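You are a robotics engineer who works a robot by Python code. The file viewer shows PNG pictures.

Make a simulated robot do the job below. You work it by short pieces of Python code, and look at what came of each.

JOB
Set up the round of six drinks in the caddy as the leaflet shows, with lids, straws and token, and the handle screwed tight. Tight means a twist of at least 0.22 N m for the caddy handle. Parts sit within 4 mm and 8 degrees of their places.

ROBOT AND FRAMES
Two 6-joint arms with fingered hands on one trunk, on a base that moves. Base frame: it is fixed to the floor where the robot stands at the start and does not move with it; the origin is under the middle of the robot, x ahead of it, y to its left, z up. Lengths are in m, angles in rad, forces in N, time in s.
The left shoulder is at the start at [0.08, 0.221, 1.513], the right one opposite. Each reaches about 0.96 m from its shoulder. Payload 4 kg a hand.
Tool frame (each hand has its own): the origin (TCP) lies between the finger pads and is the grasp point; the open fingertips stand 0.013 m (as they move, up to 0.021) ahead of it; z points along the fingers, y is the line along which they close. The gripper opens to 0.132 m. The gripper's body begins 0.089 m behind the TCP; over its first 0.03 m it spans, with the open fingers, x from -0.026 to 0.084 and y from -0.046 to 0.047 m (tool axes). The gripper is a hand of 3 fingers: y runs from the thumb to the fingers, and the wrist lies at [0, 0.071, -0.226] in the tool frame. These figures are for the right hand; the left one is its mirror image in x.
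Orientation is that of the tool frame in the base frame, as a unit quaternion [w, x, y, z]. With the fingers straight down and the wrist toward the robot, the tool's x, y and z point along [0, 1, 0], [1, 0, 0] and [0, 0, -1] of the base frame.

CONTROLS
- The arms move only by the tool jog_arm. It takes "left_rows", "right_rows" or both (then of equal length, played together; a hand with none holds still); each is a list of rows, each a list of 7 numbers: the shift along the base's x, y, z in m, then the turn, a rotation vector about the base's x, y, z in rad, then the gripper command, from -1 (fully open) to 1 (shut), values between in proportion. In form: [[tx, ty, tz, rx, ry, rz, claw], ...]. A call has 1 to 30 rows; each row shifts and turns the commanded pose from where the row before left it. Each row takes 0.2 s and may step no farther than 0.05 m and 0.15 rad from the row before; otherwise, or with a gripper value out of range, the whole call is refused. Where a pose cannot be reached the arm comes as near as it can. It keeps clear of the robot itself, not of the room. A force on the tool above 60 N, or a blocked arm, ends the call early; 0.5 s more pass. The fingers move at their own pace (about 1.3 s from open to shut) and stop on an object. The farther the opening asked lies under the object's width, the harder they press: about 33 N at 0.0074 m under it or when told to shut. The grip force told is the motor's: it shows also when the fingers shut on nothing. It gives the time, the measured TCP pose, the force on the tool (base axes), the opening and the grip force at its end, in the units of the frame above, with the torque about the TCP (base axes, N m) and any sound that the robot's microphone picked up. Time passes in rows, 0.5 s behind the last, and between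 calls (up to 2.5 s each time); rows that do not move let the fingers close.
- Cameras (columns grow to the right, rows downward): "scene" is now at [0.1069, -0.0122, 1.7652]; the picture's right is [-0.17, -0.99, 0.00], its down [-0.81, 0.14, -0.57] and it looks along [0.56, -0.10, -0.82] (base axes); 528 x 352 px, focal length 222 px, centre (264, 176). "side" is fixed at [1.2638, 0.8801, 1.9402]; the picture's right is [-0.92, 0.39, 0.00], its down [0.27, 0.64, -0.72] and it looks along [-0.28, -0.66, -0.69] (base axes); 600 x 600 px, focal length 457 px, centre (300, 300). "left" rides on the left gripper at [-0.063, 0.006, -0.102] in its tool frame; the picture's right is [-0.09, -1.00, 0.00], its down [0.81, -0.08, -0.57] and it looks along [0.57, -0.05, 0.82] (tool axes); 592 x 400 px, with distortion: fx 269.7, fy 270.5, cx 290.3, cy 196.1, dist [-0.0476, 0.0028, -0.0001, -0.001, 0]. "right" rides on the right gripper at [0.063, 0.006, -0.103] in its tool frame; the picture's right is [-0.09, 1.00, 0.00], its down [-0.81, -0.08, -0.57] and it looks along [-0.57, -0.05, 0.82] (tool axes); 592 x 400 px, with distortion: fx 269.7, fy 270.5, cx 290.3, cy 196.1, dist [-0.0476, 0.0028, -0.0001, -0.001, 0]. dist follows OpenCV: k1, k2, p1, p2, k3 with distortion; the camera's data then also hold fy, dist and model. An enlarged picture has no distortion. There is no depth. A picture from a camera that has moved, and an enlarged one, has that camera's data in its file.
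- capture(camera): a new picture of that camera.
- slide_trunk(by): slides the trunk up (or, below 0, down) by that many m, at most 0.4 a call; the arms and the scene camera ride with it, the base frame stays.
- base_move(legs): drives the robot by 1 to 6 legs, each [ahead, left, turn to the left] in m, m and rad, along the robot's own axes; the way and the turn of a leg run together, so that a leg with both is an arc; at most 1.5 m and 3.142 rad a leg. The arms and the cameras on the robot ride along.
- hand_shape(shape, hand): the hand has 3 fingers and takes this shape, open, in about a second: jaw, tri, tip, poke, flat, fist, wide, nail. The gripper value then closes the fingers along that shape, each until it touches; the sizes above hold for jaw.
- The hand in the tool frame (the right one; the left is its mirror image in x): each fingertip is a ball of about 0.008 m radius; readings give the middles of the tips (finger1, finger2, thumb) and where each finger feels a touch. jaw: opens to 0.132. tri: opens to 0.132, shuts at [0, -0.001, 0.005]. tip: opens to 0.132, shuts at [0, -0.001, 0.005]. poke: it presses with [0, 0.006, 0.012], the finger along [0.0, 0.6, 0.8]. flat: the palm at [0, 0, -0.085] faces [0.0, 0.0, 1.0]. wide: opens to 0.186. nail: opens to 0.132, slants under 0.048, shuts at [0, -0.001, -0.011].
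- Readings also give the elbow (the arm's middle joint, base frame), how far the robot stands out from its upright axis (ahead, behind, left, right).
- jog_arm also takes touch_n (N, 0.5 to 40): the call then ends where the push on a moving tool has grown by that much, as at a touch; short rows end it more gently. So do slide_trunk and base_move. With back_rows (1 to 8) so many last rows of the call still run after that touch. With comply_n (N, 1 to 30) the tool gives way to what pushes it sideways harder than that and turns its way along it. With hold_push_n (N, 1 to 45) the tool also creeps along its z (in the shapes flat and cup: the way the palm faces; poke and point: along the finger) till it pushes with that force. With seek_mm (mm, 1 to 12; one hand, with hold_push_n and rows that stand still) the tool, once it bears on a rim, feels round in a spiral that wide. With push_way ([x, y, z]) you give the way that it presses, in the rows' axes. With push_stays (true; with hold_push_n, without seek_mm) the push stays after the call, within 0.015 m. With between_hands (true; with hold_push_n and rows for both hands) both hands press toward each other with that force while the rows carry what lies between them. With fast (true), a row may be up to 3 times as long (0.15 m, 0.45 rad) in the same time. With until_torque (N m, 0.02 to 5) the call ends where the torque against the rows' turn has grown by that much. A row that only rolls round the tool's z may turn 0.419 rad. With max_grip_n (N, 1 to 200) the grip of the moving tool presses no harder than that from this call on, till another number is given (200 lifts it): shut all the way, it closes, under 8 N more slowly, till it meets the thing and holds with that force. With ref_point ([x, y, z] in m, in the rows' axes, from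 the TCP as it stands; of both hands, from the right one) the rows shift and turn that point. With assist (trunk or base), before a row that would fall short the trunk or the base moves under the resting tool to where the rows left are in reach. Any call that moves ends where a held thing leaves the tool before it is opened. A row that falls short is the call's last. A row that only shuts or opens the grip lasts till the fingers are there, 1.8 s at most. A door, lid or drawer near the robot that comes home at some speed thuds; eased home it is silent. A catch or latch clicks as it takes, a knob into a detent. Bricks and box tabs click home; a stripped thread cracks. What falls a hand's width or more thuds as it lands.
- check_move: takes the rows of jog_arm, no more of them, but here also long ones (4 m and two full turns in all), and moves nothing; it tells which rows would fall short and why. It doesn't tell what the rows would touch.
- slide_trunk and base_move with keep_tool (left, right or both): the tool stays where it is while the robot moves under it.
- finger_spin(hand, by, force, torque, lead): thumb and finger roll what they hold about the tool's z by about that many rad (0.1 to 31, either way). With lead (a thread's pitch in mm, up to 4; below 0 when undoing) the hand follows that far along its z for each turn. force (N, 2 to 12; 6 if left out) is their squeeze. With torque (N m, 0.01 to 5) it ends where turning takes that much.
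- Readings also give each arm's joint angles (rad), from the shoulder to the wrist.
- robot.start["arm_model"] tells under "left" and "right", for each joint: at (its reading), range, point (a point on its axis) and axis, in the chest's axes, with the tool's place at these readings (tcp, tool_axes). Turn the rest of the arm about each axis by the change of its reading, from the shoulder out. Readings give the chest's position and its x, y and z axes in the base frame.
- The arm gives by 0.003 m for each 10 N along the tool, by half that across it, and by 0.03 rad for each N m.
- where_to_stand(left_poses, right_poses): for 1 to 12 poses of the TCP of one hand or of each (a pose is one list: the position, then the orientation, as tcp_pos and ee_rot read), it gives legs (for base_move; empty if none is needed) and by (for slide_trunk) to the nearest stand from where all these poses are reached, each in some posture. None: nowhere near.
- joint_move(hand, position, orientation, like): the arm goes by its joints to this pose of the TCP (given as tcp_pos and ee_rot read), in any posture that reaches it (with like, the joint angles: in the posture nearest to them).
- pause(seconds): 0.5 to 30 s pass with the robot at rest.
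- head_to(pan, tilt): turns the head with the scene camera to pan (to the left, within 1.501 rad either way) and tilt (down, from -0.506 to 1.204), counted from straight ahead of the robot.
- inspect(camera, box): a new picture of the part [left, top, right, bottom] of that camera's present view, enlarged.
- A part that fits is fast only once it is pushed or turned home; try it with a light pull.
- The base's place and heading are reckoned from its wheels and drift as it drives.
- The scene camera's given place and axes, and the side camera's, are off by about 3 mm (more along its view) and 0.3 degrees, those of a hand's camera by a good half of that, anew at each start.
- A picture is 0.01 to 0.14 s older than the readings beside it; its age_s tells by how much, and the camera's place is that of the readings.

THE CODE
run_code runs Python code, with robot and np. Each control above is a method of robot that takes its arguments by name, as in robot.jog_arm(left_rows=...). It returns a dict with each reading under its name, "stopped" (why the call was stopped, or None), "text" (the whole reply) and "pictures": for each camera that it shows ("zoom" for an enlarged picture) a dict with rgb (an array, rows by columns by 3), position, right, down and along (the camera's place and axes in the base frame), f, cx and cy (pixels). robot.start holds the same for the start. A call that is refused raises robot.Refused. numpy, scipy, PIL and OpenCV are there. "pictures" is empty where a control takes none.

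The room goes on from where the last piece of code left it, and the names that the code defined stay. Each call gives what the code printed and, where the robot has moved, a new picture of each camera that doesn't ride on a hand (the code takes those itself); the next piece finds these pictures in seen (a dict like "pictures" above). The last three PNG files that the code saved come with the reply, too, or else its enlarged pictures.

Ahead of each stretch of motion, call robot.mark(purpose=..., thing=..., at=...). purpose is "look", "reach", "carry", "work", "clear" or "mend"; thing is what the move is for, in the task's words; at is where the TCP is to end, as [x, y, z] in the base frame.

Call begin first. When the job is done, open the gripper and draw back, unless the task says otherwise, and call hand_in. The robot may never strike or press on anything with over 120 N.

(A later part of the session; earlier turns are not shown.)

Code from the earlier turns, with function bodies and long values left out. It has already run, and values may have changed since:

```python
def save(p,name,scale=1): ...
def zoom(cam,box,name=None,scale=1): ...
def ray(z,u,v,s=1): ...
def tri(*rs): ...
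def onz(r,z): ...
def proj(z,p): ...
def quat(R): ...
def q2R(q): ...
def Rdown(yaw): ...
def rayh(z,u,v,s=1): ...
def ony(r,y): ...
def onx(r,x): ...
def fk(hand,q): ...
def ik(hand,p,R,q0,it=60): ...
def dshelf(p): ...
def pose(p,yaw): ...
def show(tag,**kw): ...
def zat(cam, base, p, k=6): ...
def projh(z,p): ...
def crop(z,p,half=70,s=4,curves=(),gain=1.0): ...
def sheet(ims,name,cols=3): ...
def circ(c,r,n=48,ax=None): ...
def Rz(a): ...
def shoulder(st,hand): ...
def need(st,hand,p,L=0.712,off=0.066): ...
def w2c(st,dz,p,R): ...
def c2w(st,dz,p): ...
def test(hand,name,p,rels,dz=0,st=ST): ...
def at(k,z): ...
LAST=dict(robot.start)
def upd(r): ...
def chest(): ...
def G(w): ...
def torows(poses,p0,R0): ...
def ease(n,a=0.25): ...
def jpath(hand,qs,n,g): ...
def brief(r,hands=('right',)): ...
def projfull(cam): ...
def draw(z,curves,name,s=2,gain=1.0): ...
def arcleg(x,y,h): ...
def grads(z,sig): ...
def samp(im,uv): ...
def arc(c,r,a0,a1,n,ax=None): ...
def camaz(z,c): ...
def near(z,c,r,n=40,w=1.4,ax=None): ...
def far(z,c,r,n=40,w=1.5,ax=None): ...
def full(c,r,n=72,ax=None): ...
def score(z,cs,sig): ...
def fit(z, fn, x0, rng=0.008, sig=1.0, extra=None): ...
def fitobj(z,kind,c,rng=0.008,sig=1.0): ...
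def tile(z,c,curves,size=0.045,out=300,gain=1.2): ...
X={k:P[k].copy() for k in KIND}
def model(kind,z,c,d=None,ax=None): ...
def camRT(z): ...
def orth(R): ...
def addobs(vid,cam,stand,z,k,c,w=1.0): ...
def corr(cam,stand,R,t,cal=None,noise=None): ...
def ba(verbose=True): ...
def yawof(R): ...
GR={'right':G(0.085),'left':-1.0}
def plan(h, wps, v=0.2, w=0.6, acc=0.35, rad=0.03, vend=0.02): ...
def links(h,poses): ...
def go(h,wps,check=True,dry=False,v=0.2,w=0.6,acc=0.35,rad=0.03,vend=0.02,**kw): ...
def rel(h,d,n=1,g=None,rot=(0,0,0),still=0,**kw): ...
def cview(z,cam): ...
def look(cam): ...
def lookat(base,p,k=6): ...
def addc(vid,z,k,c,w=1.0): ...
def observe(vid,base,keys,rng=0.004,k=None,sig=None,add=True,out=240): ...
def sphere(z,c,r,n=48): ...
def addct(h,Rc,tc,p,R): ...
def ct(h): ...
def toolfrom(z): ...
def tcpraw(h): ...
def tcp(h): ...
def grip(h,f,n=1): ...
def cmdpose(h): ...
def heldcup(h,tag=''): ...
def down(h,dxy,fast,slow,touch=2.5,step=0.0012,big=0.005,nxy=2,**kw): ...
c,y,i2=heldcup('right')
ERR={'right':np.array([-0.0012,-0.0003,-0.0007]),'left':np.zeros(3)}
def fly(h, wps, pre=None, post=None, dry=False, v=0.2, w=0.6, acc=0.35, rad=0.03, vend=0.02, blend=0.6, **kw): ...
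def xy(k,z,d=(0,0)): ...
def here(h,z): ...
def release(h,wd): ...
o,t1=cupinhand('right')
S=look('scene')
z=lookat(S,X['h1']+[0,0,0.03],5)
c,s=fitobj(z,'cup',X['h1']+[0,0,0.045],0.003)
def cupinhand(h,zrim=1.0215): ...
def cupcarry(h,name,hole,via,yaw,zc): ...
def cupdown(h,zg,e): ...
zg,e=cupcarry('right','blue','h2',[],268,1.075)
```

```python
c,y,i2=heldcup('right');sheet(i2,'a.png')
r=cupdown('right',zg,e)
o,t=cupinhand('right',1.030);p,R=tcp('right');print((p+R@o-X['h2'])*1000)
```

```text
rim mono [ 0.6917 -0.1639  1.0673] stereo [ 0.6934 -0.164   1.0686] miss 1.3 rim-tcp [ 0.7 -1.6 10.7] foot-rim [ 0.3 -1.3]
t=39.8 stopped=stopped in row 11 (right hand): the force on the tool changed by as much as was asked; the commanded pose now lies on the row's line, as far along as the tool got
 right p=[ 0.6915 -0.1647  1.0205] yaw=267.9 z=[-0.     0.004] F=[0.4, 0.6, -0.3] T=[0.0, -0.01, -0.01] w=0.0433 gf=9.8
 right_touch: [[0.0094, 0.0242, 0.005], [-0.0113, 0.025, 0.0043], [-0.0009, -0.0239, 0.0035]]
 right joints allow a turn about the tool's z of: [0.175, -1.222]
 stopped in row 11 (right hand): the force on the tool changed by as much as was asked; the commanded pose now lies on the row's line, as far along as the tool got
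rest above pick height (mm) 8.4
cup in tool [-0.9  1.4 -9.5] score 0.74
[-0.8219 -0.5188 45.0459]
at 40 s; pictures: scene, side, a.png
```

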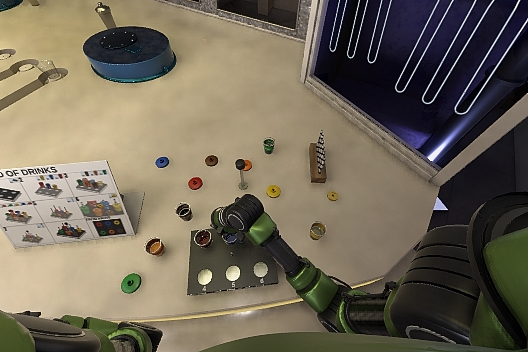

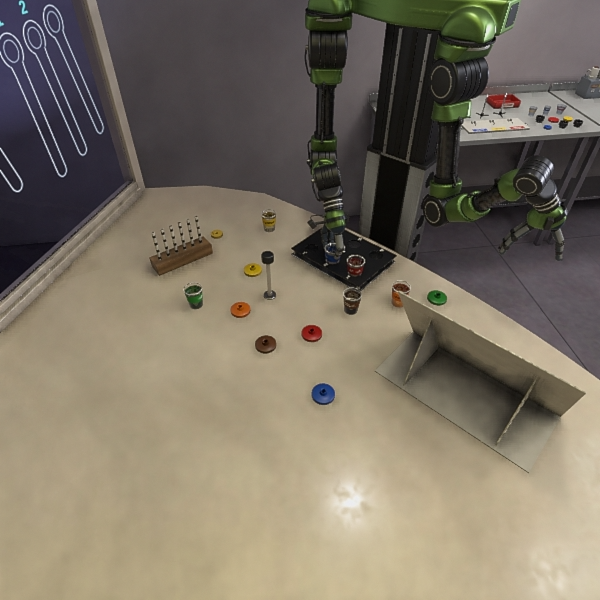

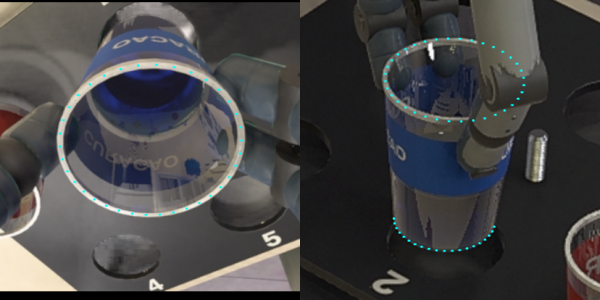

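```python
def cuppick(h,prev,name,key,yaw,via,zc=1.085,z=1.012):
    robot.mark(purpose='clear',thing=prev+' drink',at=here(h,zc));release(h,0.07)
    d=-(Rdown(np.radians(yaw))@np.array([0,0.0013,0]))[:2]
    robot.mark(purpose='reach',thing=name+' drink',at=xy(key,z,d))
    fly(h,[(here(h,zc),None,None)]+via+[(xy(key,zc,d),yaw,G(0.076)),(xy(key,z,d),yaw,None)],rad=0.04)
    o,t=cupinhand(h);assert abs(o[0])<0.004 and abs(o[1])<0.005
cuppick('right','blue','yellow','yellow',250,[])
zg,e=cupcarry('right','yellow','h3',[],262,1.072)
```

```text
t=41.0 stopped=None
 right p=[ 0.6915 -0.1649  1.0206] yaw=267.9 z=[-0.     0.004] F=[0.5, -0.4, 0.0] T=[-0.01, -0.02, -0.01] w=0.0689 gf=0.0
 left_mean force: [0.08, 0.01, 0.09]
 right_mean force: [-0.04, 0.19, 0.25]
 right joints allow a turn about the tool's z of: [0.175, -1.222]
rows 14 ikerr 0.0000 q3 2.09 2.47 q5 -1.73 q6 2.82 low elbow [ 0.5552 -0.5463  1.1348]
t=44.9 stopped=None
 right p=[ 0.8136 -0.4515  1.0129] yaw=250.4 z=[-0.001 -0.003] F=[0.3, 0.0, -0.1] T=[-0.01, -0.02, -0.02] w=0.0752 gf=0.1
 right joints allow a turn about the tool's z of: [0.698, -0.524]
 miss(mm) [ 1.1 -0.4  0.9] meas-cmd [-0.2 -0.9 -0.3]
cup in tool [-1.1 -2.  -8.6] score 0.25
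t=46.8 stopped=None
 right p=[ 0.8137 -0.4511  1.0115] yaw=250.4 z=[-0.002 -0.003] F=[0.1, 0.4, 1.7] T=[0.03, -0.01, 0.02] w=0.0445 gf=10.3
 left_mean force: [-0.04, -0.3, -0.02]
 right_mean force: [0.03, 0.16, 0.17]
 right_touch: [[0.0104, 0.0236, 0.0037], [-0.01, 0.0245, 0.0054], [-0.0028, -0.0244, 0.0034]]
 right joints allow a turn about the tool's z of: [0.698, -0.524]
[[0.0119, 0.0306, 0.0044], [-0.0123, 0.03, 0.0055], [0.0, -0.0298, 0.0031]]
cup in tool [ -2.2   1.5 -10. ] score 0.38
rows 12 ikerr 0.0001 q3 2.28 2.44 q5 -1.7 q6 2.73 low elbow [ 0.5423 -0.5667  1.135 ]
t=49.7 stopped=None
 right p=[ 0.7336 -0.2454  1.0557] yaw=261.7 z=[0.004 0.   ] F=[0.6, -0.1, -0.7] T=[0.02, 0.01, 0.02] w=0.0445 gf=10.3
 right_touch: [[0.0101, 0.0232, 0.0045], [-0.0101, 0.0253, 0.004], [-0.002, -0.0239, 0.0035]]
 right joints allow a turn about the tool's z of: [0.175, -0.873]
 miss(mm) [0.1 2.1 0.2] meas-cmd [-0.7  1.9 -0.4]
cup in tool [ -1.6   1.6 -10. ] score 0.68
to hole(mm) [-0.6412 -1.9762]
at 50 s; pictures: scene, side, a.png
```

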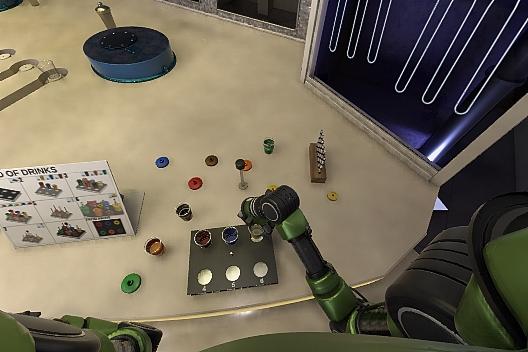

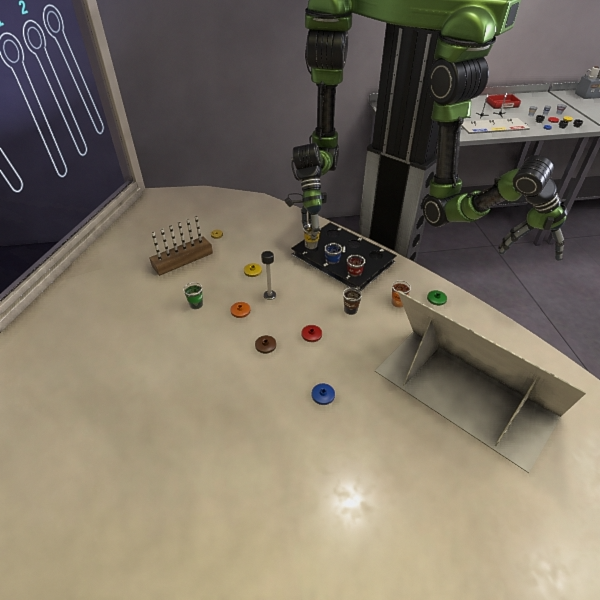

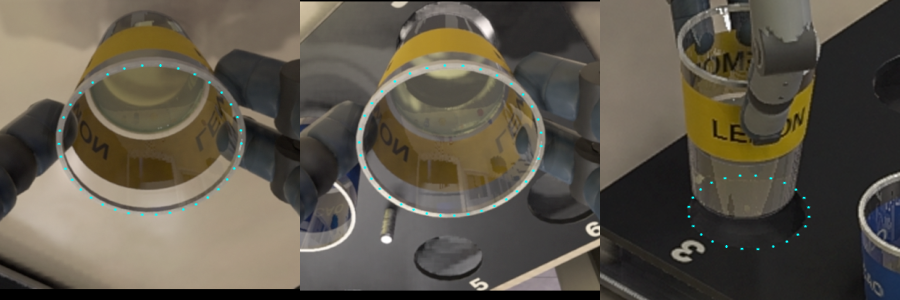

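```python
r=cupdown('right',zg,e);assert r['stopped'] and abs(tcp('right')[0][2]-zg-0.0085)<0.0025
cuppick('right','yellow','green','green',229,[([0.96,-0.245,1.09],243,None)])
zg,e=cupcarry('right','green','h4',[([0.95,-0.245,1.112],245,None)],285,1.112)
```

```text
t=52.4 stopped=stopped in row 11 (right hand): the force on the tool changed by as much as was asked; the commanded pose now lies on the row's line, as far along as the tool got
 right p=[ 0.7325 -0.2487  1.0199] yaw=261.7 z=[ 0.003 -0.001] F=[-0.5, 0.3, -0.3] T=[0.01, 0.04, 0.02] w=0.0446 gf=9.5
 right_touch: [[0.0099, 0.024, 0.0038], [-0.0102, 0.026, 0.0037], [-0.002, -0.0239, 0.003]]
 right joints allow a turn about the tool's z of: [0.175, -1.047]
 stopped in row 11 (right hand): the force on the tool changed by as much as was asked; the commanded pose now lies on the row's line, as far along as the tool got
rest above pick height (mm) 8.3
t=53.8 stopped=None
 right p=[ 0.7323 -0.2489  1.0198] yaw=261.7 z=[ 0.004 -0.   ] F=[1.3, -0.5, 0.1] T=[0.02, 0.02, -0.02] w=0.0688 gf=0.0
 left_mean force: [0.0, 0.03, -0.01]
 right_mean force: [-0.32, 0.4, 0.22]
 right joints allow a turn about the tool's z of: [0.175, -1.047]
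rows 17 ikerr 0.0001 q3 0.6 2.3 q5 -1.59 q6 2.8 low elbow [ 0.5576 -0.5466  1.1328]
t=58.2 stopped=None
 right p=[ 1.1586 -0.1578  1.0123] yaw=229.5 z=[ 0.007 -0.003] F=[0.4, 0.5, 0.7] T=[0.0, 0.01, 0.01] w=0.0740 gf=0.1
 right joints allow a turn about the tool's z of: [0.175, -0.524]
 miss(mm) [2.5 1.  0.3] meas-cmd [ 1.2  0.5 -0.9]
cup in tool [-2.3  3.1 -9.2] score 0.36
t=60.3 stopped=None
 right p=[ 1.1581 -0.1579  1.0125] yaw=229.4 z=[ 0.007 -0.004] F=[-0.1, 0.2, 0.3] T=[0.03, 0.0, -0.02] w=0.0446 gf=10.2
 left_mean force: [0.16, -0.04, 0.07]
 right_mean force: [0.05, 0.04, 0.15]
 right_touch: [[0.0079, 0.025, 0.0029], [-0.0092, 0.0264, 0.0047], [0.0002, -0.0236, 0.003]]
 right joints allow a turn about the tool's z of: [0.175, -0.524]
[[0.0124, 0.0289, 0.0052], [-0.0127, 0.0315, 0.0049], [0.0001, -0.0297, 0.0047]]
cup in tool [-2.2  1.8 -9. ] score 0.46
rows 25 ikerr 0.0001 q3 0.67 2.25 q5 -1.65 q6 2.9 low elbow [ 0.5565 -0.509   1.1358]
t=65.8 stopped=None
 right p=[ 0.5475 -0.1312  1.0586] yaw=284.7 z=[-0.003 -0.001] F=[-0.2, -0.1, -1.5] T=[-0.02, -0.02, 0.0] w=0.0436 gf=9.9
 right_touch: [[0.0078, 0.0246, 0.0044], [-0.0088, 0.0243, 0.0047], [-0.0005, -0.0235, 0.0033]]
 right joints allow a turn about the tool's z of: [0.0, -1.222]
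 miss(mm) [-0.9 -1.3  2.1] meas-cmd [-1.4 -0.9  1.7]
cup in tool [-3.9  3.  -9. ] score 0.39
to hole(mm) [2.2689 2.9152]
at 66 s; pictures: scene, side, a.png
```

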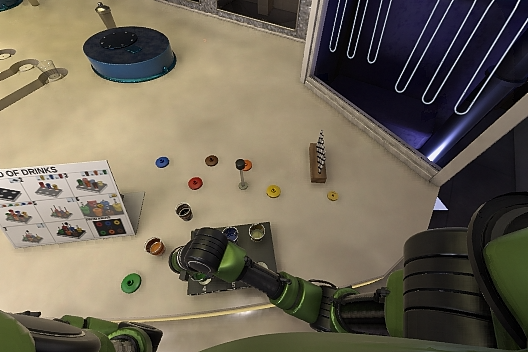

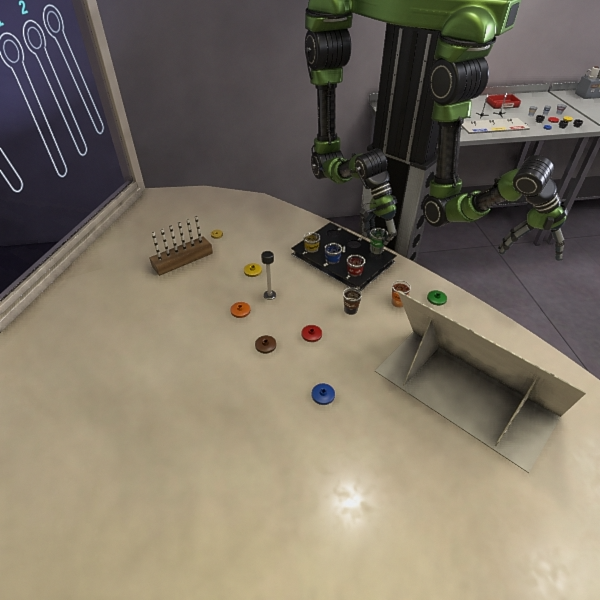

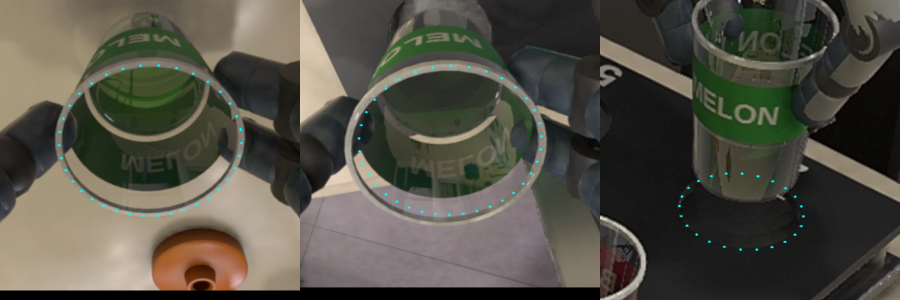

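```python
print(LAST['right_fingertips'])
p,R=tcp('right');B=look('right');D=look('side');S=look('scene')
zb=lookat(B,p+[0,0,0.012],2);zd=lookat(D,p-[0,0,0.02],6)
best=max((fit(zb,lambda x:model('cup',zb,x),p+[0,0,dz],0.006,2.0) for dz in [0.012,0.016,0.02]),key=lambda a:a[1]);x=best[0];print('mono',R.T@(x-p)*1000,best[1])
c2,s2=fitobj(zd,'cup',x,0.006);print('side at that z',R.T@(c2-p)*1000,s2)
draw(B,[circ(x,0.027)],'a.png');draw(zd,[circ(c2,0.027),circ(X['h4'],0.0243),circ(x-[0,0,0.069],0.0203)],'b.png')
zoom('scene',[110,130,350,310],'c.png',2)
```

```text
[[0.0124, 0.0289, 0.0052], [-0.0116, 0.0299, 0.005], [0.0001, -0.0293, 0.0027]]
mono [ -0.4269   1.4808 -17.127 ] 0.5559518337249756
side at that z [  1.4038   0.2637 -17.1331] 0.501383364200592
at 66 s; pictures: a.png, b.png, c.png
```

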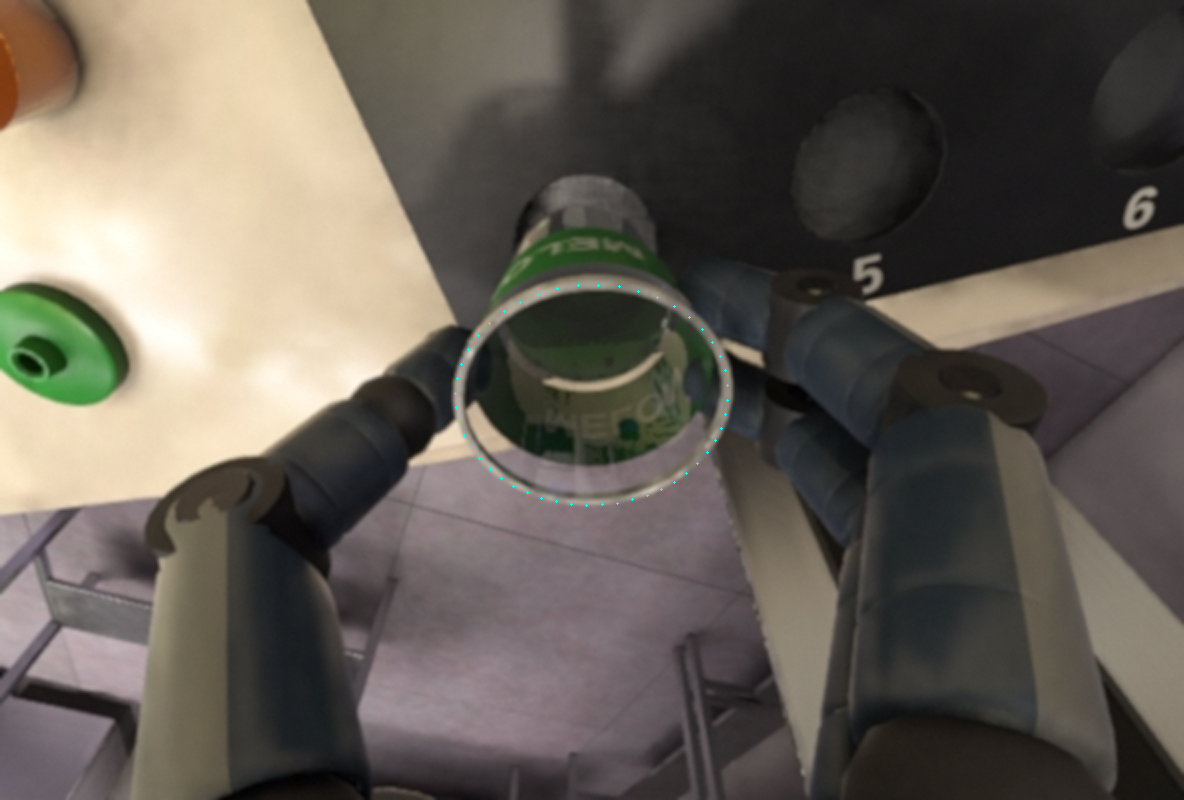

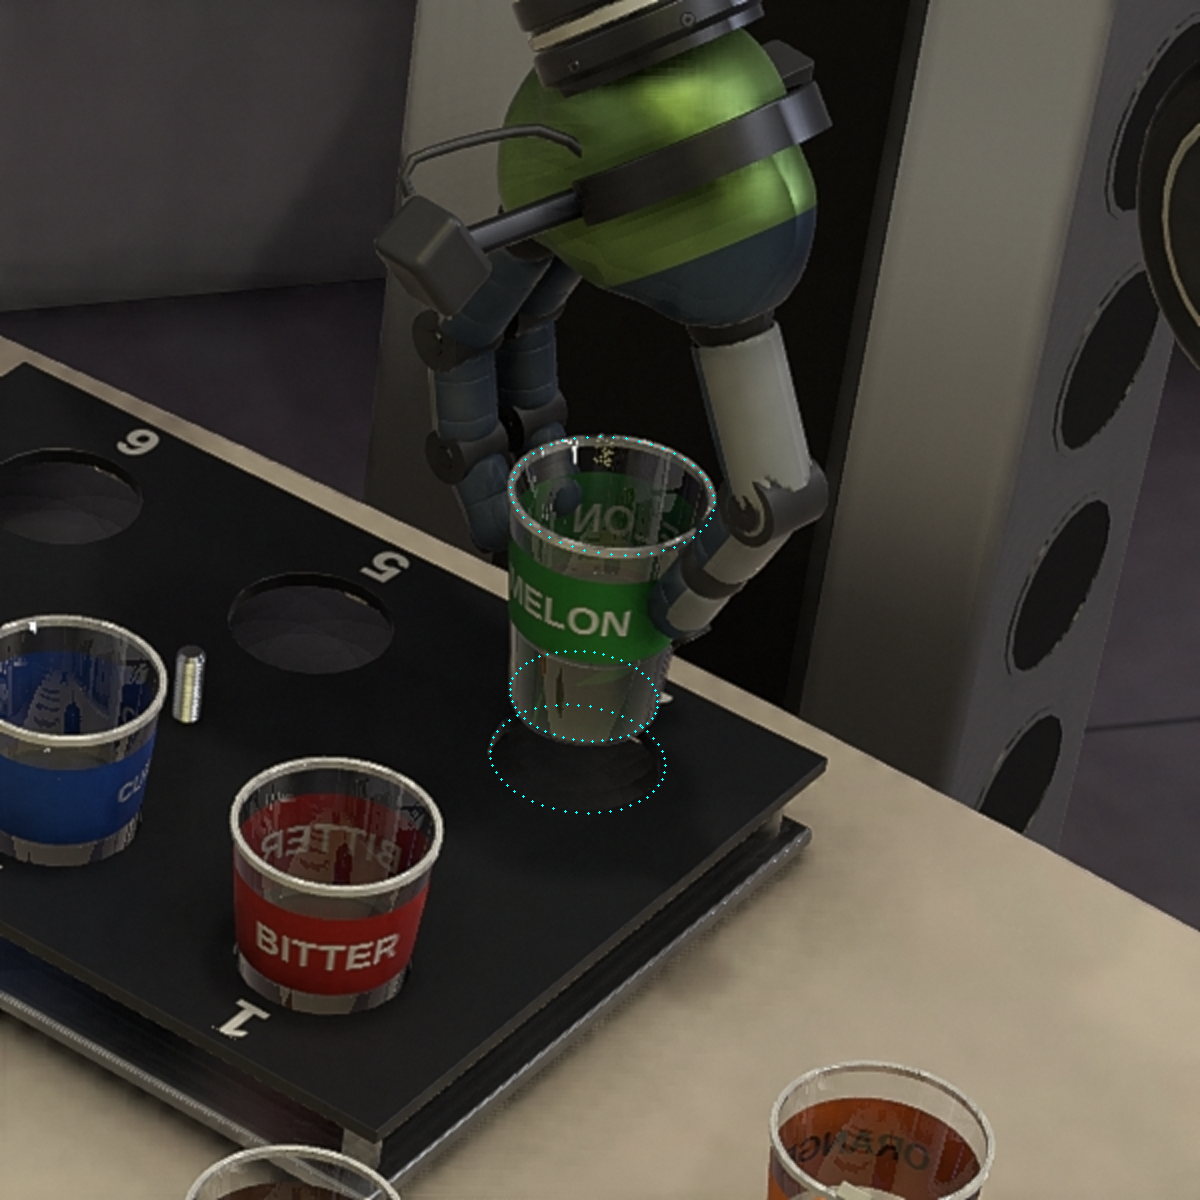

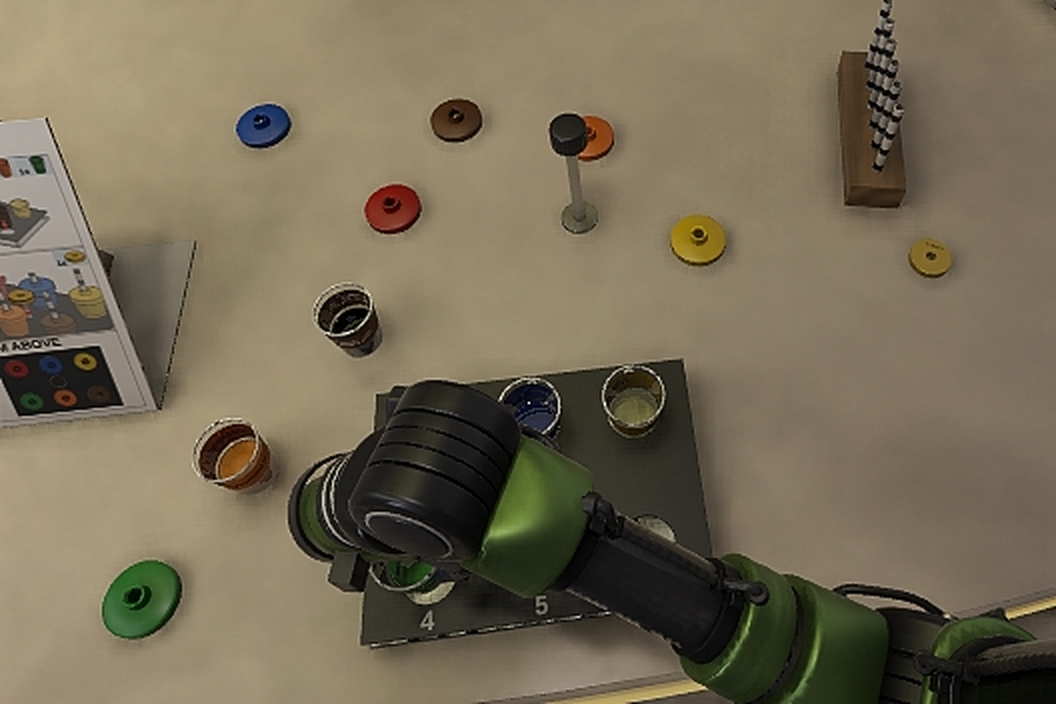

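```python
print(LAST['trunk travel left (down, up)'])
e=(X['h4']-(p+R@np.array([0.0,0.0013,-0.017])))[:2];print(e*1000)
zg=zg-0.0078
r=cupdown('right',zg,e)
o,t=cupinhand('right',1.030);p,R=tcp('right');print((p+R@o-X['h4'])*1000)
D=look('side');z=lookat(D,X['h4']+[0,0,0.04],6);c,s=fitobj(z,'cup',X['h4']+[0,0,0.045],0.003);print((c-X['h4'])*1000)
for hh in ['h1','h2','h3']:
    z2=lookat(D,X[hh]+[0,0,0.04],6);c2,s=fitobj(z2,'cup',X[hh]+[0,0,0.045],0.003);print(hh,(c2-X[hh])*1000)
sheet([t,tile(z,c,model('cup',z,c),size=0.06)],'a.png')
```

```text
[-0.763, 0.077]
[-1.06    0.2741]
t=68.7 stopped=stopped in row 12 (right hand): the force on the tool changed by as much as was asked; the commanded pose now lies on the row's line, as far along as the tool got
 right p=[ 0.5474 -0.1293  1.0143] yaw=284.7 z=[-0.003 -0.002] F=[-0.4, 0.2, -1.0] T=[-0.05, -0.01, 0.0] w=0.0435 gf=9.4
 right_touch: [[0.0089, 0.0249, 0.0035], [-0.009, 0.0256, 0.0036], [0.0002, -0.0231, 0.003]]
 right joints allow a turn about the tool's z of: [0.0, -1.396]
 stopped in row 12 (right hand): the force on the tool changed by as much as was asked; the commanded pose now lies on the row's line, as far along as the tool got
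rest above pick height (mm) 9.6
cup in tool [ -1.3   1.5 -15.7] score 0.52
[-0.2527  1.1181 45.0459]
[ 0.2002 -2.0036 45.    ]
h1 [ 0.2915 -1.4253 45.    ]
h2 [-0.1192 -1.8971 45.    ]
h3 [ 0.1533 -2.4378 45.    ]
at 69 s; pictures: scene, side, a.png
```

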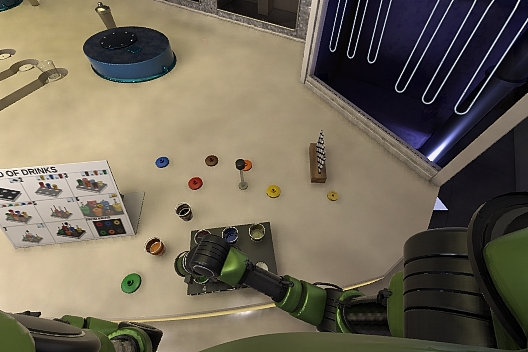

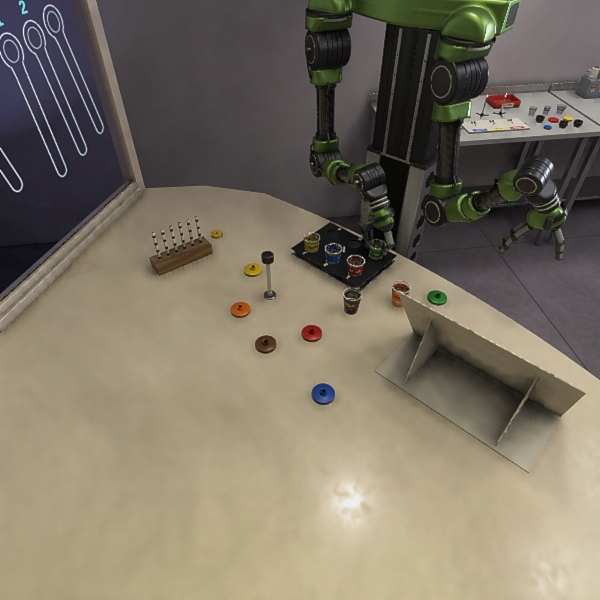

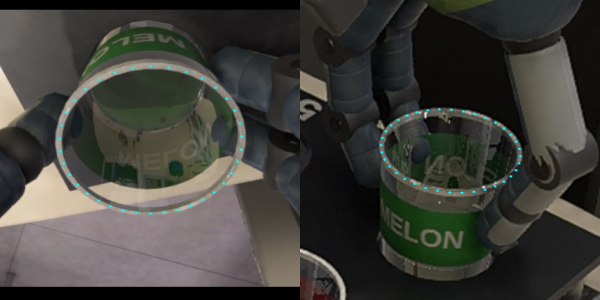

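```python
def cuppick(h,prev,name,key,yaw,via,zc=1.085,z=1.012,wd=0.064):
    robot.mark(purpose='clear',thing=prev+' drink',at=here(h,zc));release(h,wd)
    d=-(Rdown(np.radians(yaw))@np.array([0,0.0013,0]))[:2]
    robot.mark(purpose='reach',thing=name+' drink',at=xy(key,z,d))
    fly(h,[(here(h,zc),None,None)]+via+[(xy(key,zc,d),yaw,G(0.076)),(xy(key,z,d),yaw,None)],rad=0.035)
    o,t=cupinhand(h);assert abs(o[0])<0.005 and abs(o[1])<0.005
cuppick('right','green','orange','orange',318,[])
zg,e=cupcarry('right','orange','h5',[],322,1.112)
```

```text
t=69.8 stopped=None
 right p=[ 0.5474 -0.1293  1.0146] yaw=284.7 z=[-0.003 -0.001] F=[0.4, -0.2, -0.6] T=[-0.02, 0.0, -0.01] w=0.0628 gf=0.1
 left_mean force: [0.04, 0.34, -0.11]
 right_mean force: [0.13, -0.05, -0.22]
 right joints allow a turn about the tool's z of: [0.0, -1.396]
rows 12 ikerr 0.0001 q3 1.17 2.1 q5 -1.53 q6 2.89 low elbow [ 0.5534 -0.5208  1.1354]
t=72.7 stopped=None
 right p=[0.5753 0.0679 1.0109] yaw=318.2 z=[-0.005 -0.005] F=[-0.3, -0.1, -0.7] T=[0.02, 0.0, 0.03] w=0.0739 gf=0.1
 right joints allow a turn about the tool's z of: [0.698, -1.396]
 miss(mm) [-0.9 -1.4 -1.1] meas-cmd [-1.6 -1.6 -1.2]
cup in tool [  2.   -1.7 -10.6] score 0.27
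t=74.5 stopped=None
 right p=[0.5752 0.0678 1.0109] yaw=318.2 z=[-0.005 -0.005] F=[-0.9, -0.2, 0.1] T=[0.01, 0.01, 0.02] w=0.0449 gf=10.5
 left_mean force: [0.02, 0.35, 0.11]
 right_mean force: [-0.1, -0.11, 0.03]
 right_touch: [[0.0113, 0.0251, 0.0038], [-0.0087, 0.0242, 0.0046], [0.0008, -0.0238, 0.0028]]
 right joints allow a turn about the tool's z of: [0.698, -1.396]
[[0.0129, 0.031, 0.0051], [-0.0113, 0.0293, 0.0048], [0.0003, -0.0299, 0.0032]]
cup in tool [  2.4   1.4 -10.6] score 0.33
rows 16 ikerr 0.0001 q3 1.21 2.31 q5 -1.9 q6 2.35 low elbow [ 0.5531 -0.5504  1.1343]
t=78.7 stopped=None
 right p=[ 0.5835 -0.2175  1.0582] yaw=321.7 z=[0.003 0.   ] F=[-0.2, -0.1, -0.2] T=[-0.01, 0.02, -0.01] w=0.0449 gf=10.1
 right_touch: [[0.0108, 0.0254, 0.004], [-0.0089, 0.0248, 0.0044], [0.001, -0.0246, 0.003]]
 right joints allow a turn about the tool's z of: [0.873, -0.349]
 miss(mm) [-0.5 -1.1  3.3] meas-cmd [-1.5 -1.3  2.2]
cup in tool [  2.6   1.3 -10.6] score 0.65
to hole(mm) [0.5087 0.8947]
at 79 s; pictures: scene, side, a.png
```

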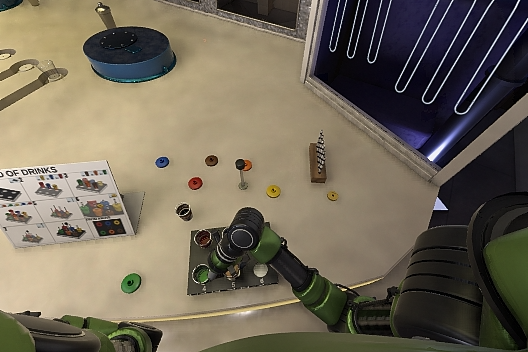

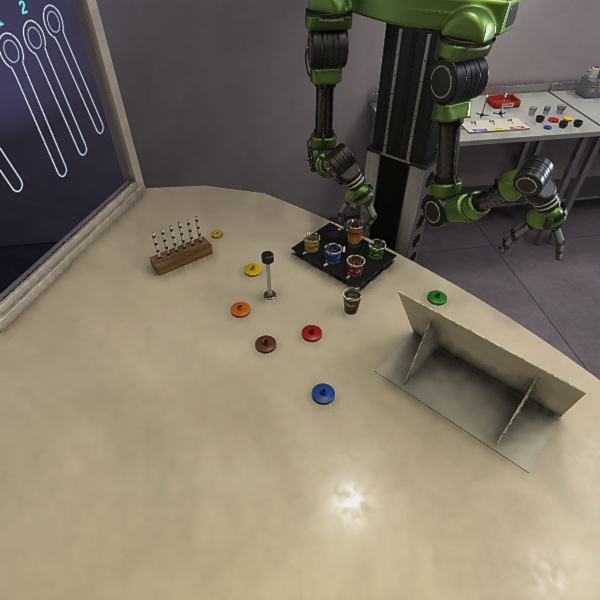

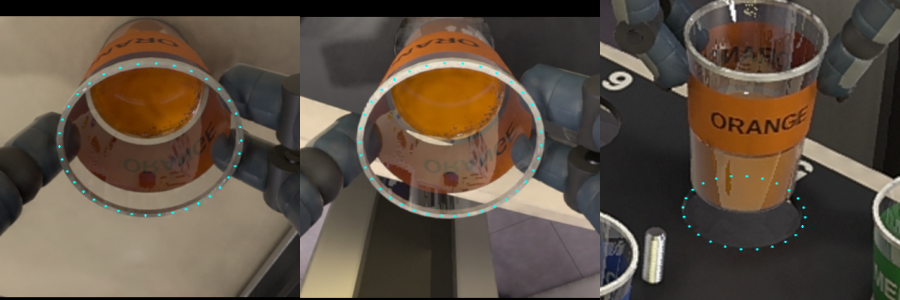

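```python
r=cupdown('right',zg,e);assert r['stopped'] and abs(tcp('right')[0][2]-zg-0.0085)<0.0025
ST=(0.380,-0.393,0.489)
for z in [1.06,1.09,1.108]: test('right','h6 %.3f'%z,xy('h6',z),[-150,-160,-165],0,ST)
cuppick('right','orange','cola','cola',277,[])
```

```text
t=81.2 stopped=stopped in row 10 (right hand): the force on the tool changed by as much as was asked; the commanded pose now lies on the row's line, as far along as the tool got
 right p=[ 0.5848 -0.2155  1.0202] yaw=321.7 z=[0.003 0.   ] F=[-0.7, 0.0, -0.2] T=[-0.03, -0.03, 0.0] w=0.0449 gf=10.1
 right_touch: [[0.0109, 0.0253, 0.0046], [-0.0093, 0.023, 0.0039], [0.0009, -0.024, 0.0035]]
 right joints allow a turn about the tool's z of: [0.873, -0.524]
 stopped in row 10 (right hand): the force on the tool changed by as much as was asked; the commanded pose now lies on the row's line, as far along as the tool got
rest above pick height (mm) 9.3
r h6 1.060 d=0.26 az=73 283:q3 2.48 q5 -1.51 el(0.50 -0.65 1.15) | 273:q3 2.50 q5 -1.43 el(0.51 -0.66 1.16) | 268:q3 2.50 q5 -1.40 el(0.51 -0.67 1.16)
r h6 1.090 d=0.26 az=73 283:q3 2.55 q5 -1.61 el(0.51 -0.64 1.15) | 273:q3 2.56 q5 -1.54 el(0.51 -0.65 1.15) | 268:X
r h6 1.108 d=0.26 az=73 283:X | 273:X | 268:X
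t=82.3 stopped=None
 right p=[ 0.5862 -0.2151  1.0187] yaw=321.6 z=[0.004 0.002] F=[-0.2, 0.0, 0.4] T=[0.01, 0.04, 0.03] w=0.0630 gf=0.1
 left_mean force: [-0.25, -0.1, -0.05]
 right_mean force: [-0.07, 0.05, -0.2]
 right joints allow a turn about the tool's z of: [0.873, -0.524]
rows 14 ikerr 0.0001 q3 1.29 2.24 q5 -1.83 q6 2.71 low elbow [ 0.5511 -0.5561  1.1339]
t=85.6 stopped=None
 right p=[0.7268 0.0439 1.0128] yaw=277.3 z=[-0. -0.] F=[0.5, 0.4, 0.7] T=[-0.02, 0.03, 0.0] w=0.0732 gf=0.1
 right joints allow a turn about the tool's z of: [0.175, -1.92]
 miss(mm) [0.2 1.3 0.8] meas-cmd [-0.3  0.8 -0. ]
cup in tool [-0.7  0.8 -8.7] score 0.33
at 86 s; pictures: scene, side, 352_zoom.png
```

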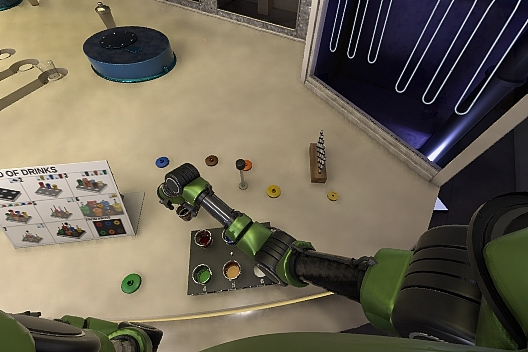

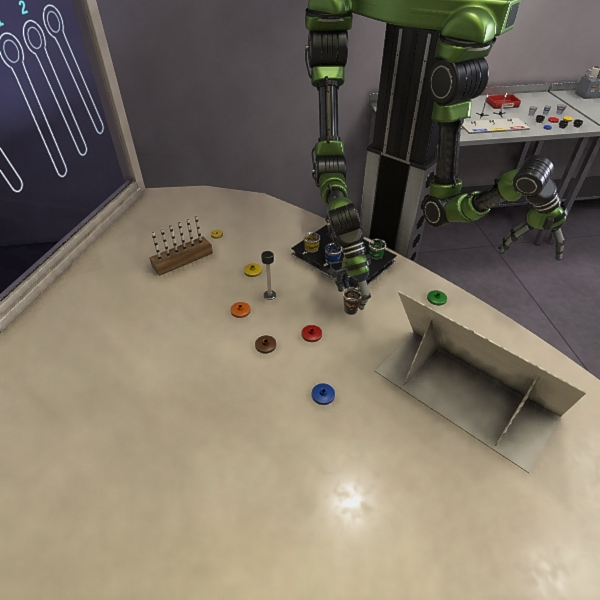

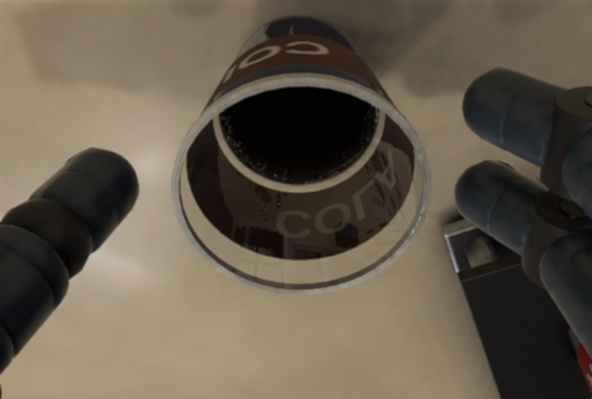

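```python
h='right'
grip(h,10);zg=tcp(h)[0][2];o,t1=cupinhand(h);yaw=272
d=-(Rdown(np.radians(yaw))@o)[:2]
robot.mark(purpose='carry',thing='cola drink',at=xy('h6',zg+0.0085,d))
fly(h,[(here(h,1.109),None,None),([0.648,-0.235,1.108],273,None),(xy('h6',1.078,d),yaw,None),(xy('h6',zg+0.043,d),yaw,None)],v=0.18,acc=0.25,rad=0.03)
p,R=tcp(h);o2,t2=cupinhand(h,(p+R@o)[2]);e=(X['h6']-(p+R@o2))[:2];print('to hole(mm)',e*1000)
D=look('side');z=lookat(D,X['h6']+[0,0,0.04],6)
sheet([t1,t2,tile(z,X['h6']+[0,0,0.03],[circ(X['h6'],0.0243)],size=0.06)],'a.png')
```

```text
t=87.6 stopped=None
 right p=[0.727  0.0436 1.0131] yaw=277.3 z=[-0.001  0.001] F=[0.0, -1.2, 0.6] T=[0.01, -0.04, 0.03] w=0.0447 gf=9.8
 left_mean force: [-0.11, -0.12, 0.05]
 right_mean force: [0.09, -0.17, -0.05]
 right_touch: [[0.0101, 0.0246, 0.0047], [-0.01, 0.0252, 0.0048], [-0.0017, -0.0247, 0.0033]]
 right joints allow a turn about the tool's z of: [0.175, -1.92]
[[0.0116, 0.0309, 0.0059], [-0.0121, 0.03, 0.0045], [-0.0008, -0.0298, 0.0035]]
cup in tool [-0.7  2.  -8.4] score 0.43
rows 17 ikerr 0.0001 q3 1.32 2.53 q5 -1.65 q6 2.82 low elbow [ 0.5476 -0.5665  1.1342]
t=91.7 stopped=None
 right p=[ 0.627  -0.2962  1.0558] yaw=271.8 z=[ 0.002 -0.001] F=[0.1, 0.0, -1.1] T=[-0.01, 0.03, 0.01] w=0.0448 gf=9.8
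 right_touch: [[0.0098, 0.0247, 0.0036], [-0.0109, 0.0248, 0.005], [-0.0004, -0.0236, 0.0036]]
 right joints allow a turn about the tool's z of: [0.175, -1.047]
 miss(mm) [ 0.1  0.5 -0.4] meas-cmd [-1.3  0.5  0.2]
cup in tool [-1.1  1.4 -8.4] score 0.61
to hole(mm) [ 0.3859 -1.1043]
at 92 s; pictures: scene, side, a.png
```

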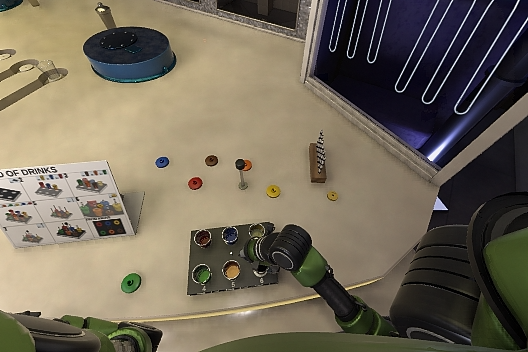

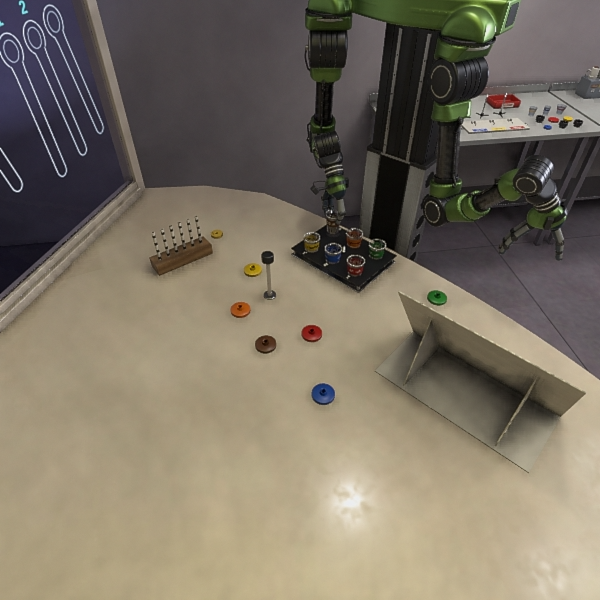

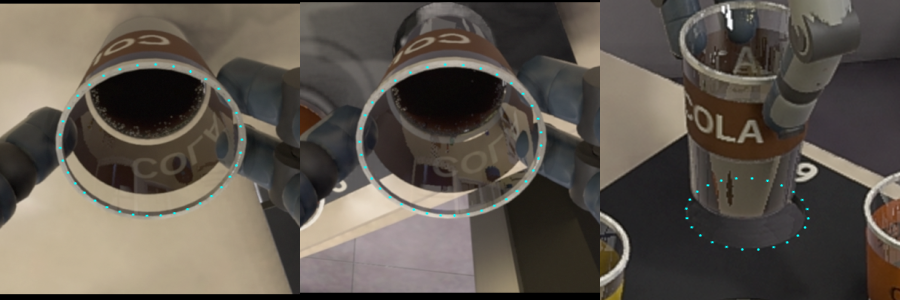

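```python
r=cupdown('right',zg,e);assert r['stopped'] and abs(tcp('right')[0][2]-zg-0.0085)<0.0025
robot.mark(purpose='clear',thing='cola drink',at=here(h,1.072));release(h,0.064)
yaw=252;d=-(Rdown(np.radians(yaw))@np.array([0,0.002,0]))[:2]
robot.mark(purpose='reach',thing='yellow lid',at=xy('Lye',0.975,d))
fly(h,[(here(h,1.072),None,None),(xy('Lye',1.072,d),yaw,G(0.036)),(xy('Lye',0.998,d),yaw,None)],rad=0.03)
B=look('right');draw(B,[circ(X['Lye'],0.0298)],'a.png')
zoom('scene',[180,205,290,305],'b.png',2)
```

```text
t=94.2 stopped=stopped in row 10 (right hand): the force on the tool changed by as much as was asked; the commanded pose now lies on the row's line, as far along as the tool got
 right p=[ 0.6267 -0.2989  1.0251] yaw=271.8 z=[0.001 0.002] F=[0.0, 1.8, -0.9] T=[0.05, -0.02, 0.0] w=0.0448 gf=10.0
 right_touch: [[0.0094, 0.0235, 0.0042], [-0.0098, 0.0257, 0.0044], [-0.0008, -0.024, 0.0034]]
 right joints allow a turn about the tool's z of: [0.175, -1.047]
 stopped in row 10 (right hand): the force on the tool changed by as much as was asked; the commanded pose now lies on the row's line, as far along as the tool got
rest above pick height (mm) 12.0
Traceback (most recent call last):
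  File "code40", line 1, in <module>
    r=cupdown('right',zg,e);assert r['stopped'] and abs(tcp('right')[0][2]-zg-0.0085)<0.0025
                                   ^^^^^^^^^^^^^^^^^^^^^^^^^^^^^^^^^^^^^^^^^^^^^^^^^^^^^^^^^
AssertionError
at 94 s; pictures: scene, side
```

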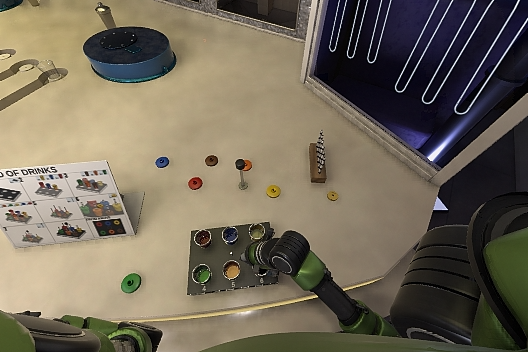

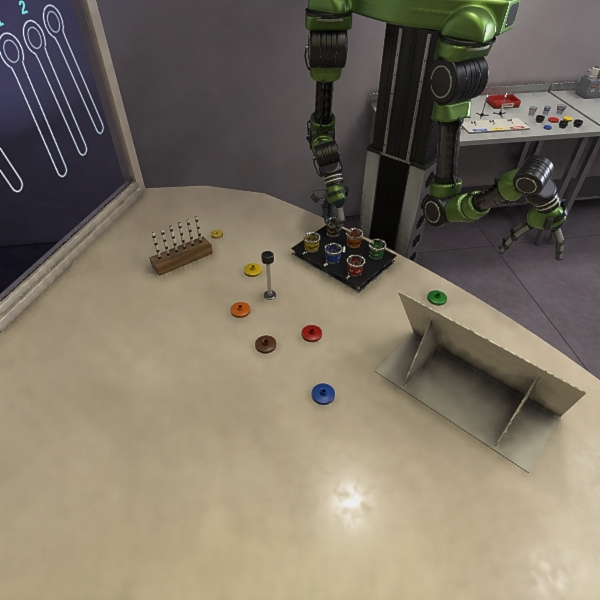

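```python
o,t=cupinhand('right',tcp('right')[0][2]+0.0084);p,R=tcp('right');print((p+R@o-X['h6'])*1000)
r=down('right',(0.0002,0.0012),0.0008,0.006);print('rest above pick height',(tcp('right')[0][2]-zg)*1000)
D=look('side');ims=[]
for hh in ['h3','h5','h6']:
    z2=lookat(D,X[hh]+[0,0,0.04],6);c2,s=fitobj(z2,'cup',X[hh]+[0,0,0.045],0.004);print(hh,(c2-X[hh])*1000);ims.append(tile(z2,c2,model('cup',z2,c2),size=0.06))
sheet(ims,'a.png')
```

```text
cup in tool [-1.1  1.4 -8.4] score 0.60
[-0.7117 -1.6666 48.574 ]
t=95.7 stopped=stopped in row 5 (right hand): the force on the tool changed by as much as was asked; the commanded pose now lies on the row's line, as far along as the tool got
 right p=[ 0.6283 -0.298   1.0206] yaw=271.9 z=[-0.    -0.001] F=[-1.3, 0.5, 1.4] T=[0.02, 0.03, 0.02] w=0.0448 gf=10.1
 right_touch: [[0.0094, 0.0246, 0.0032], [-0.0092, 0.0249, 0.004], [-0.0008, -0.0244, 0.003]]
 right joints allow a turn about the tool's z of: [0.175, -1.047]
 stopped in row 5 (right hand): the force on the tool changed by as much as was asked; the commanded pose now lies on the row's line, as far along as the tool got
rest above pick height 7.4426215657033
h3 [ 0.1849 -2.2188 45.    ]
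h5 [ 1.2061 -1.3791 45.    ]
h6 [ 1.052  -2.2512 45.    ]
at 96 s; pictures: scene, side, a.png
```

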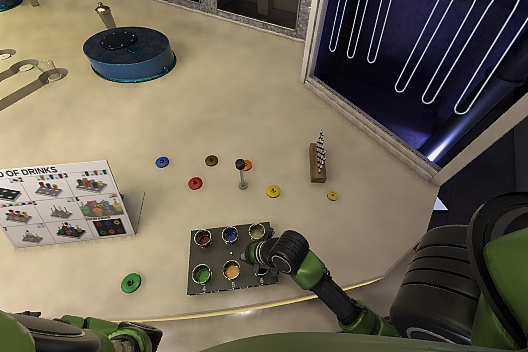

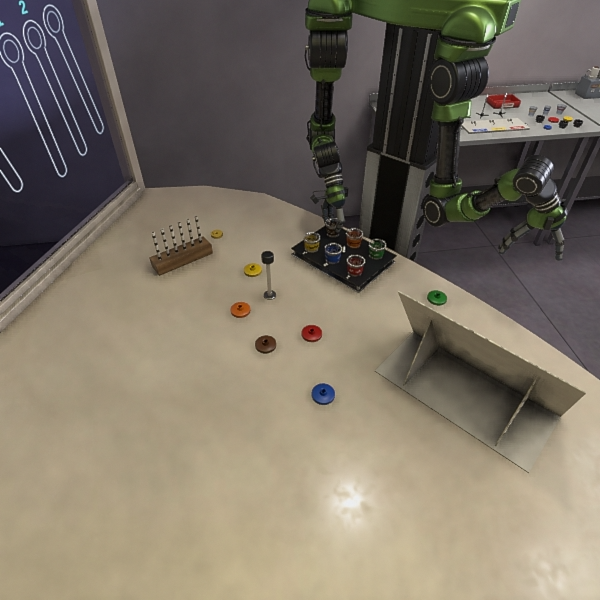

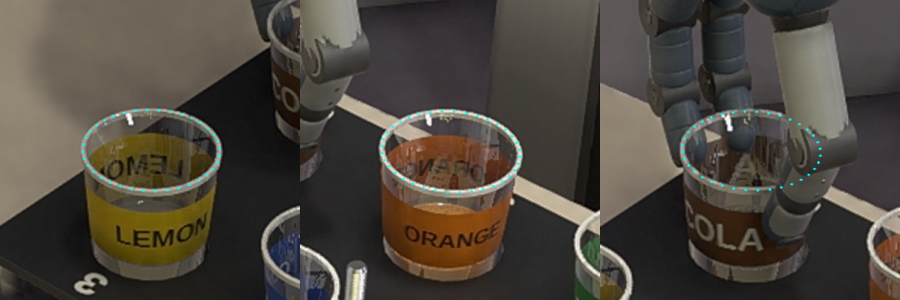

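```python
robot.mark(purpose='clear',thing='cola drink',at=here(h,1.072));release(h,0.064)
yaw=252;d=-(Rdown(np.radians(yaw))@np.array([0,0.002,0]))[:2]
robot.mark(purpose='reach',thing='yellow lid',at=xy('Lye',0.975,d))
fly(h,[(here(h,1.072),None,None),(xy('Lye',1.072,d),yaw,G(0.036)),(xy('Lye',0.998,d),yaw,None)],rad=0.03)
B=look('right');draw(B,[circ(X['Lye'],0.0298)],'a.png')
zoom('scene',[180,205,290,305],'b.png',2)
```

```text
t=96.8 stopped=None
 right p=[ 0.6285 -0.2982  1.0202] yaw=271.9 z=[ 0.    -0.002] F=[-0.1, -0.4, 0.1] T=[0.02, 0.01, 0.01] w=0.0630 gf=0.1
 left_mean force: [-0.02, 0.07, 0.14]
 right_mean force: [-0.19, 0.28, 0.3]
 right joints allow a turn about the tool's z of: [0.175, -1.047]
rows 14 ikerr 0.0001 q3 1.72 2.49 q5 -1.6 q6 2.75 low elbow [ 0.5508 -0.5555  1.1341]
t=100.2 stopped=None
 right p=[ 0.9462 -0.2468  0.9983] yaw=252.1 z=[0.001 0.   ] F=[0.7, 1.1, 0.6] T=[0.02, 0.0, 0.0] w=0.0369 gf=0.2
 right joints allow a turn about the tool's z of: [0.349, -1.222]
 miss(mm) [ 1.5 -0.3  0.3] meas-cmd [ 1.5 -1.6 -0.9]
at 100 s; pictures: scene, side, a.png, b.png
```

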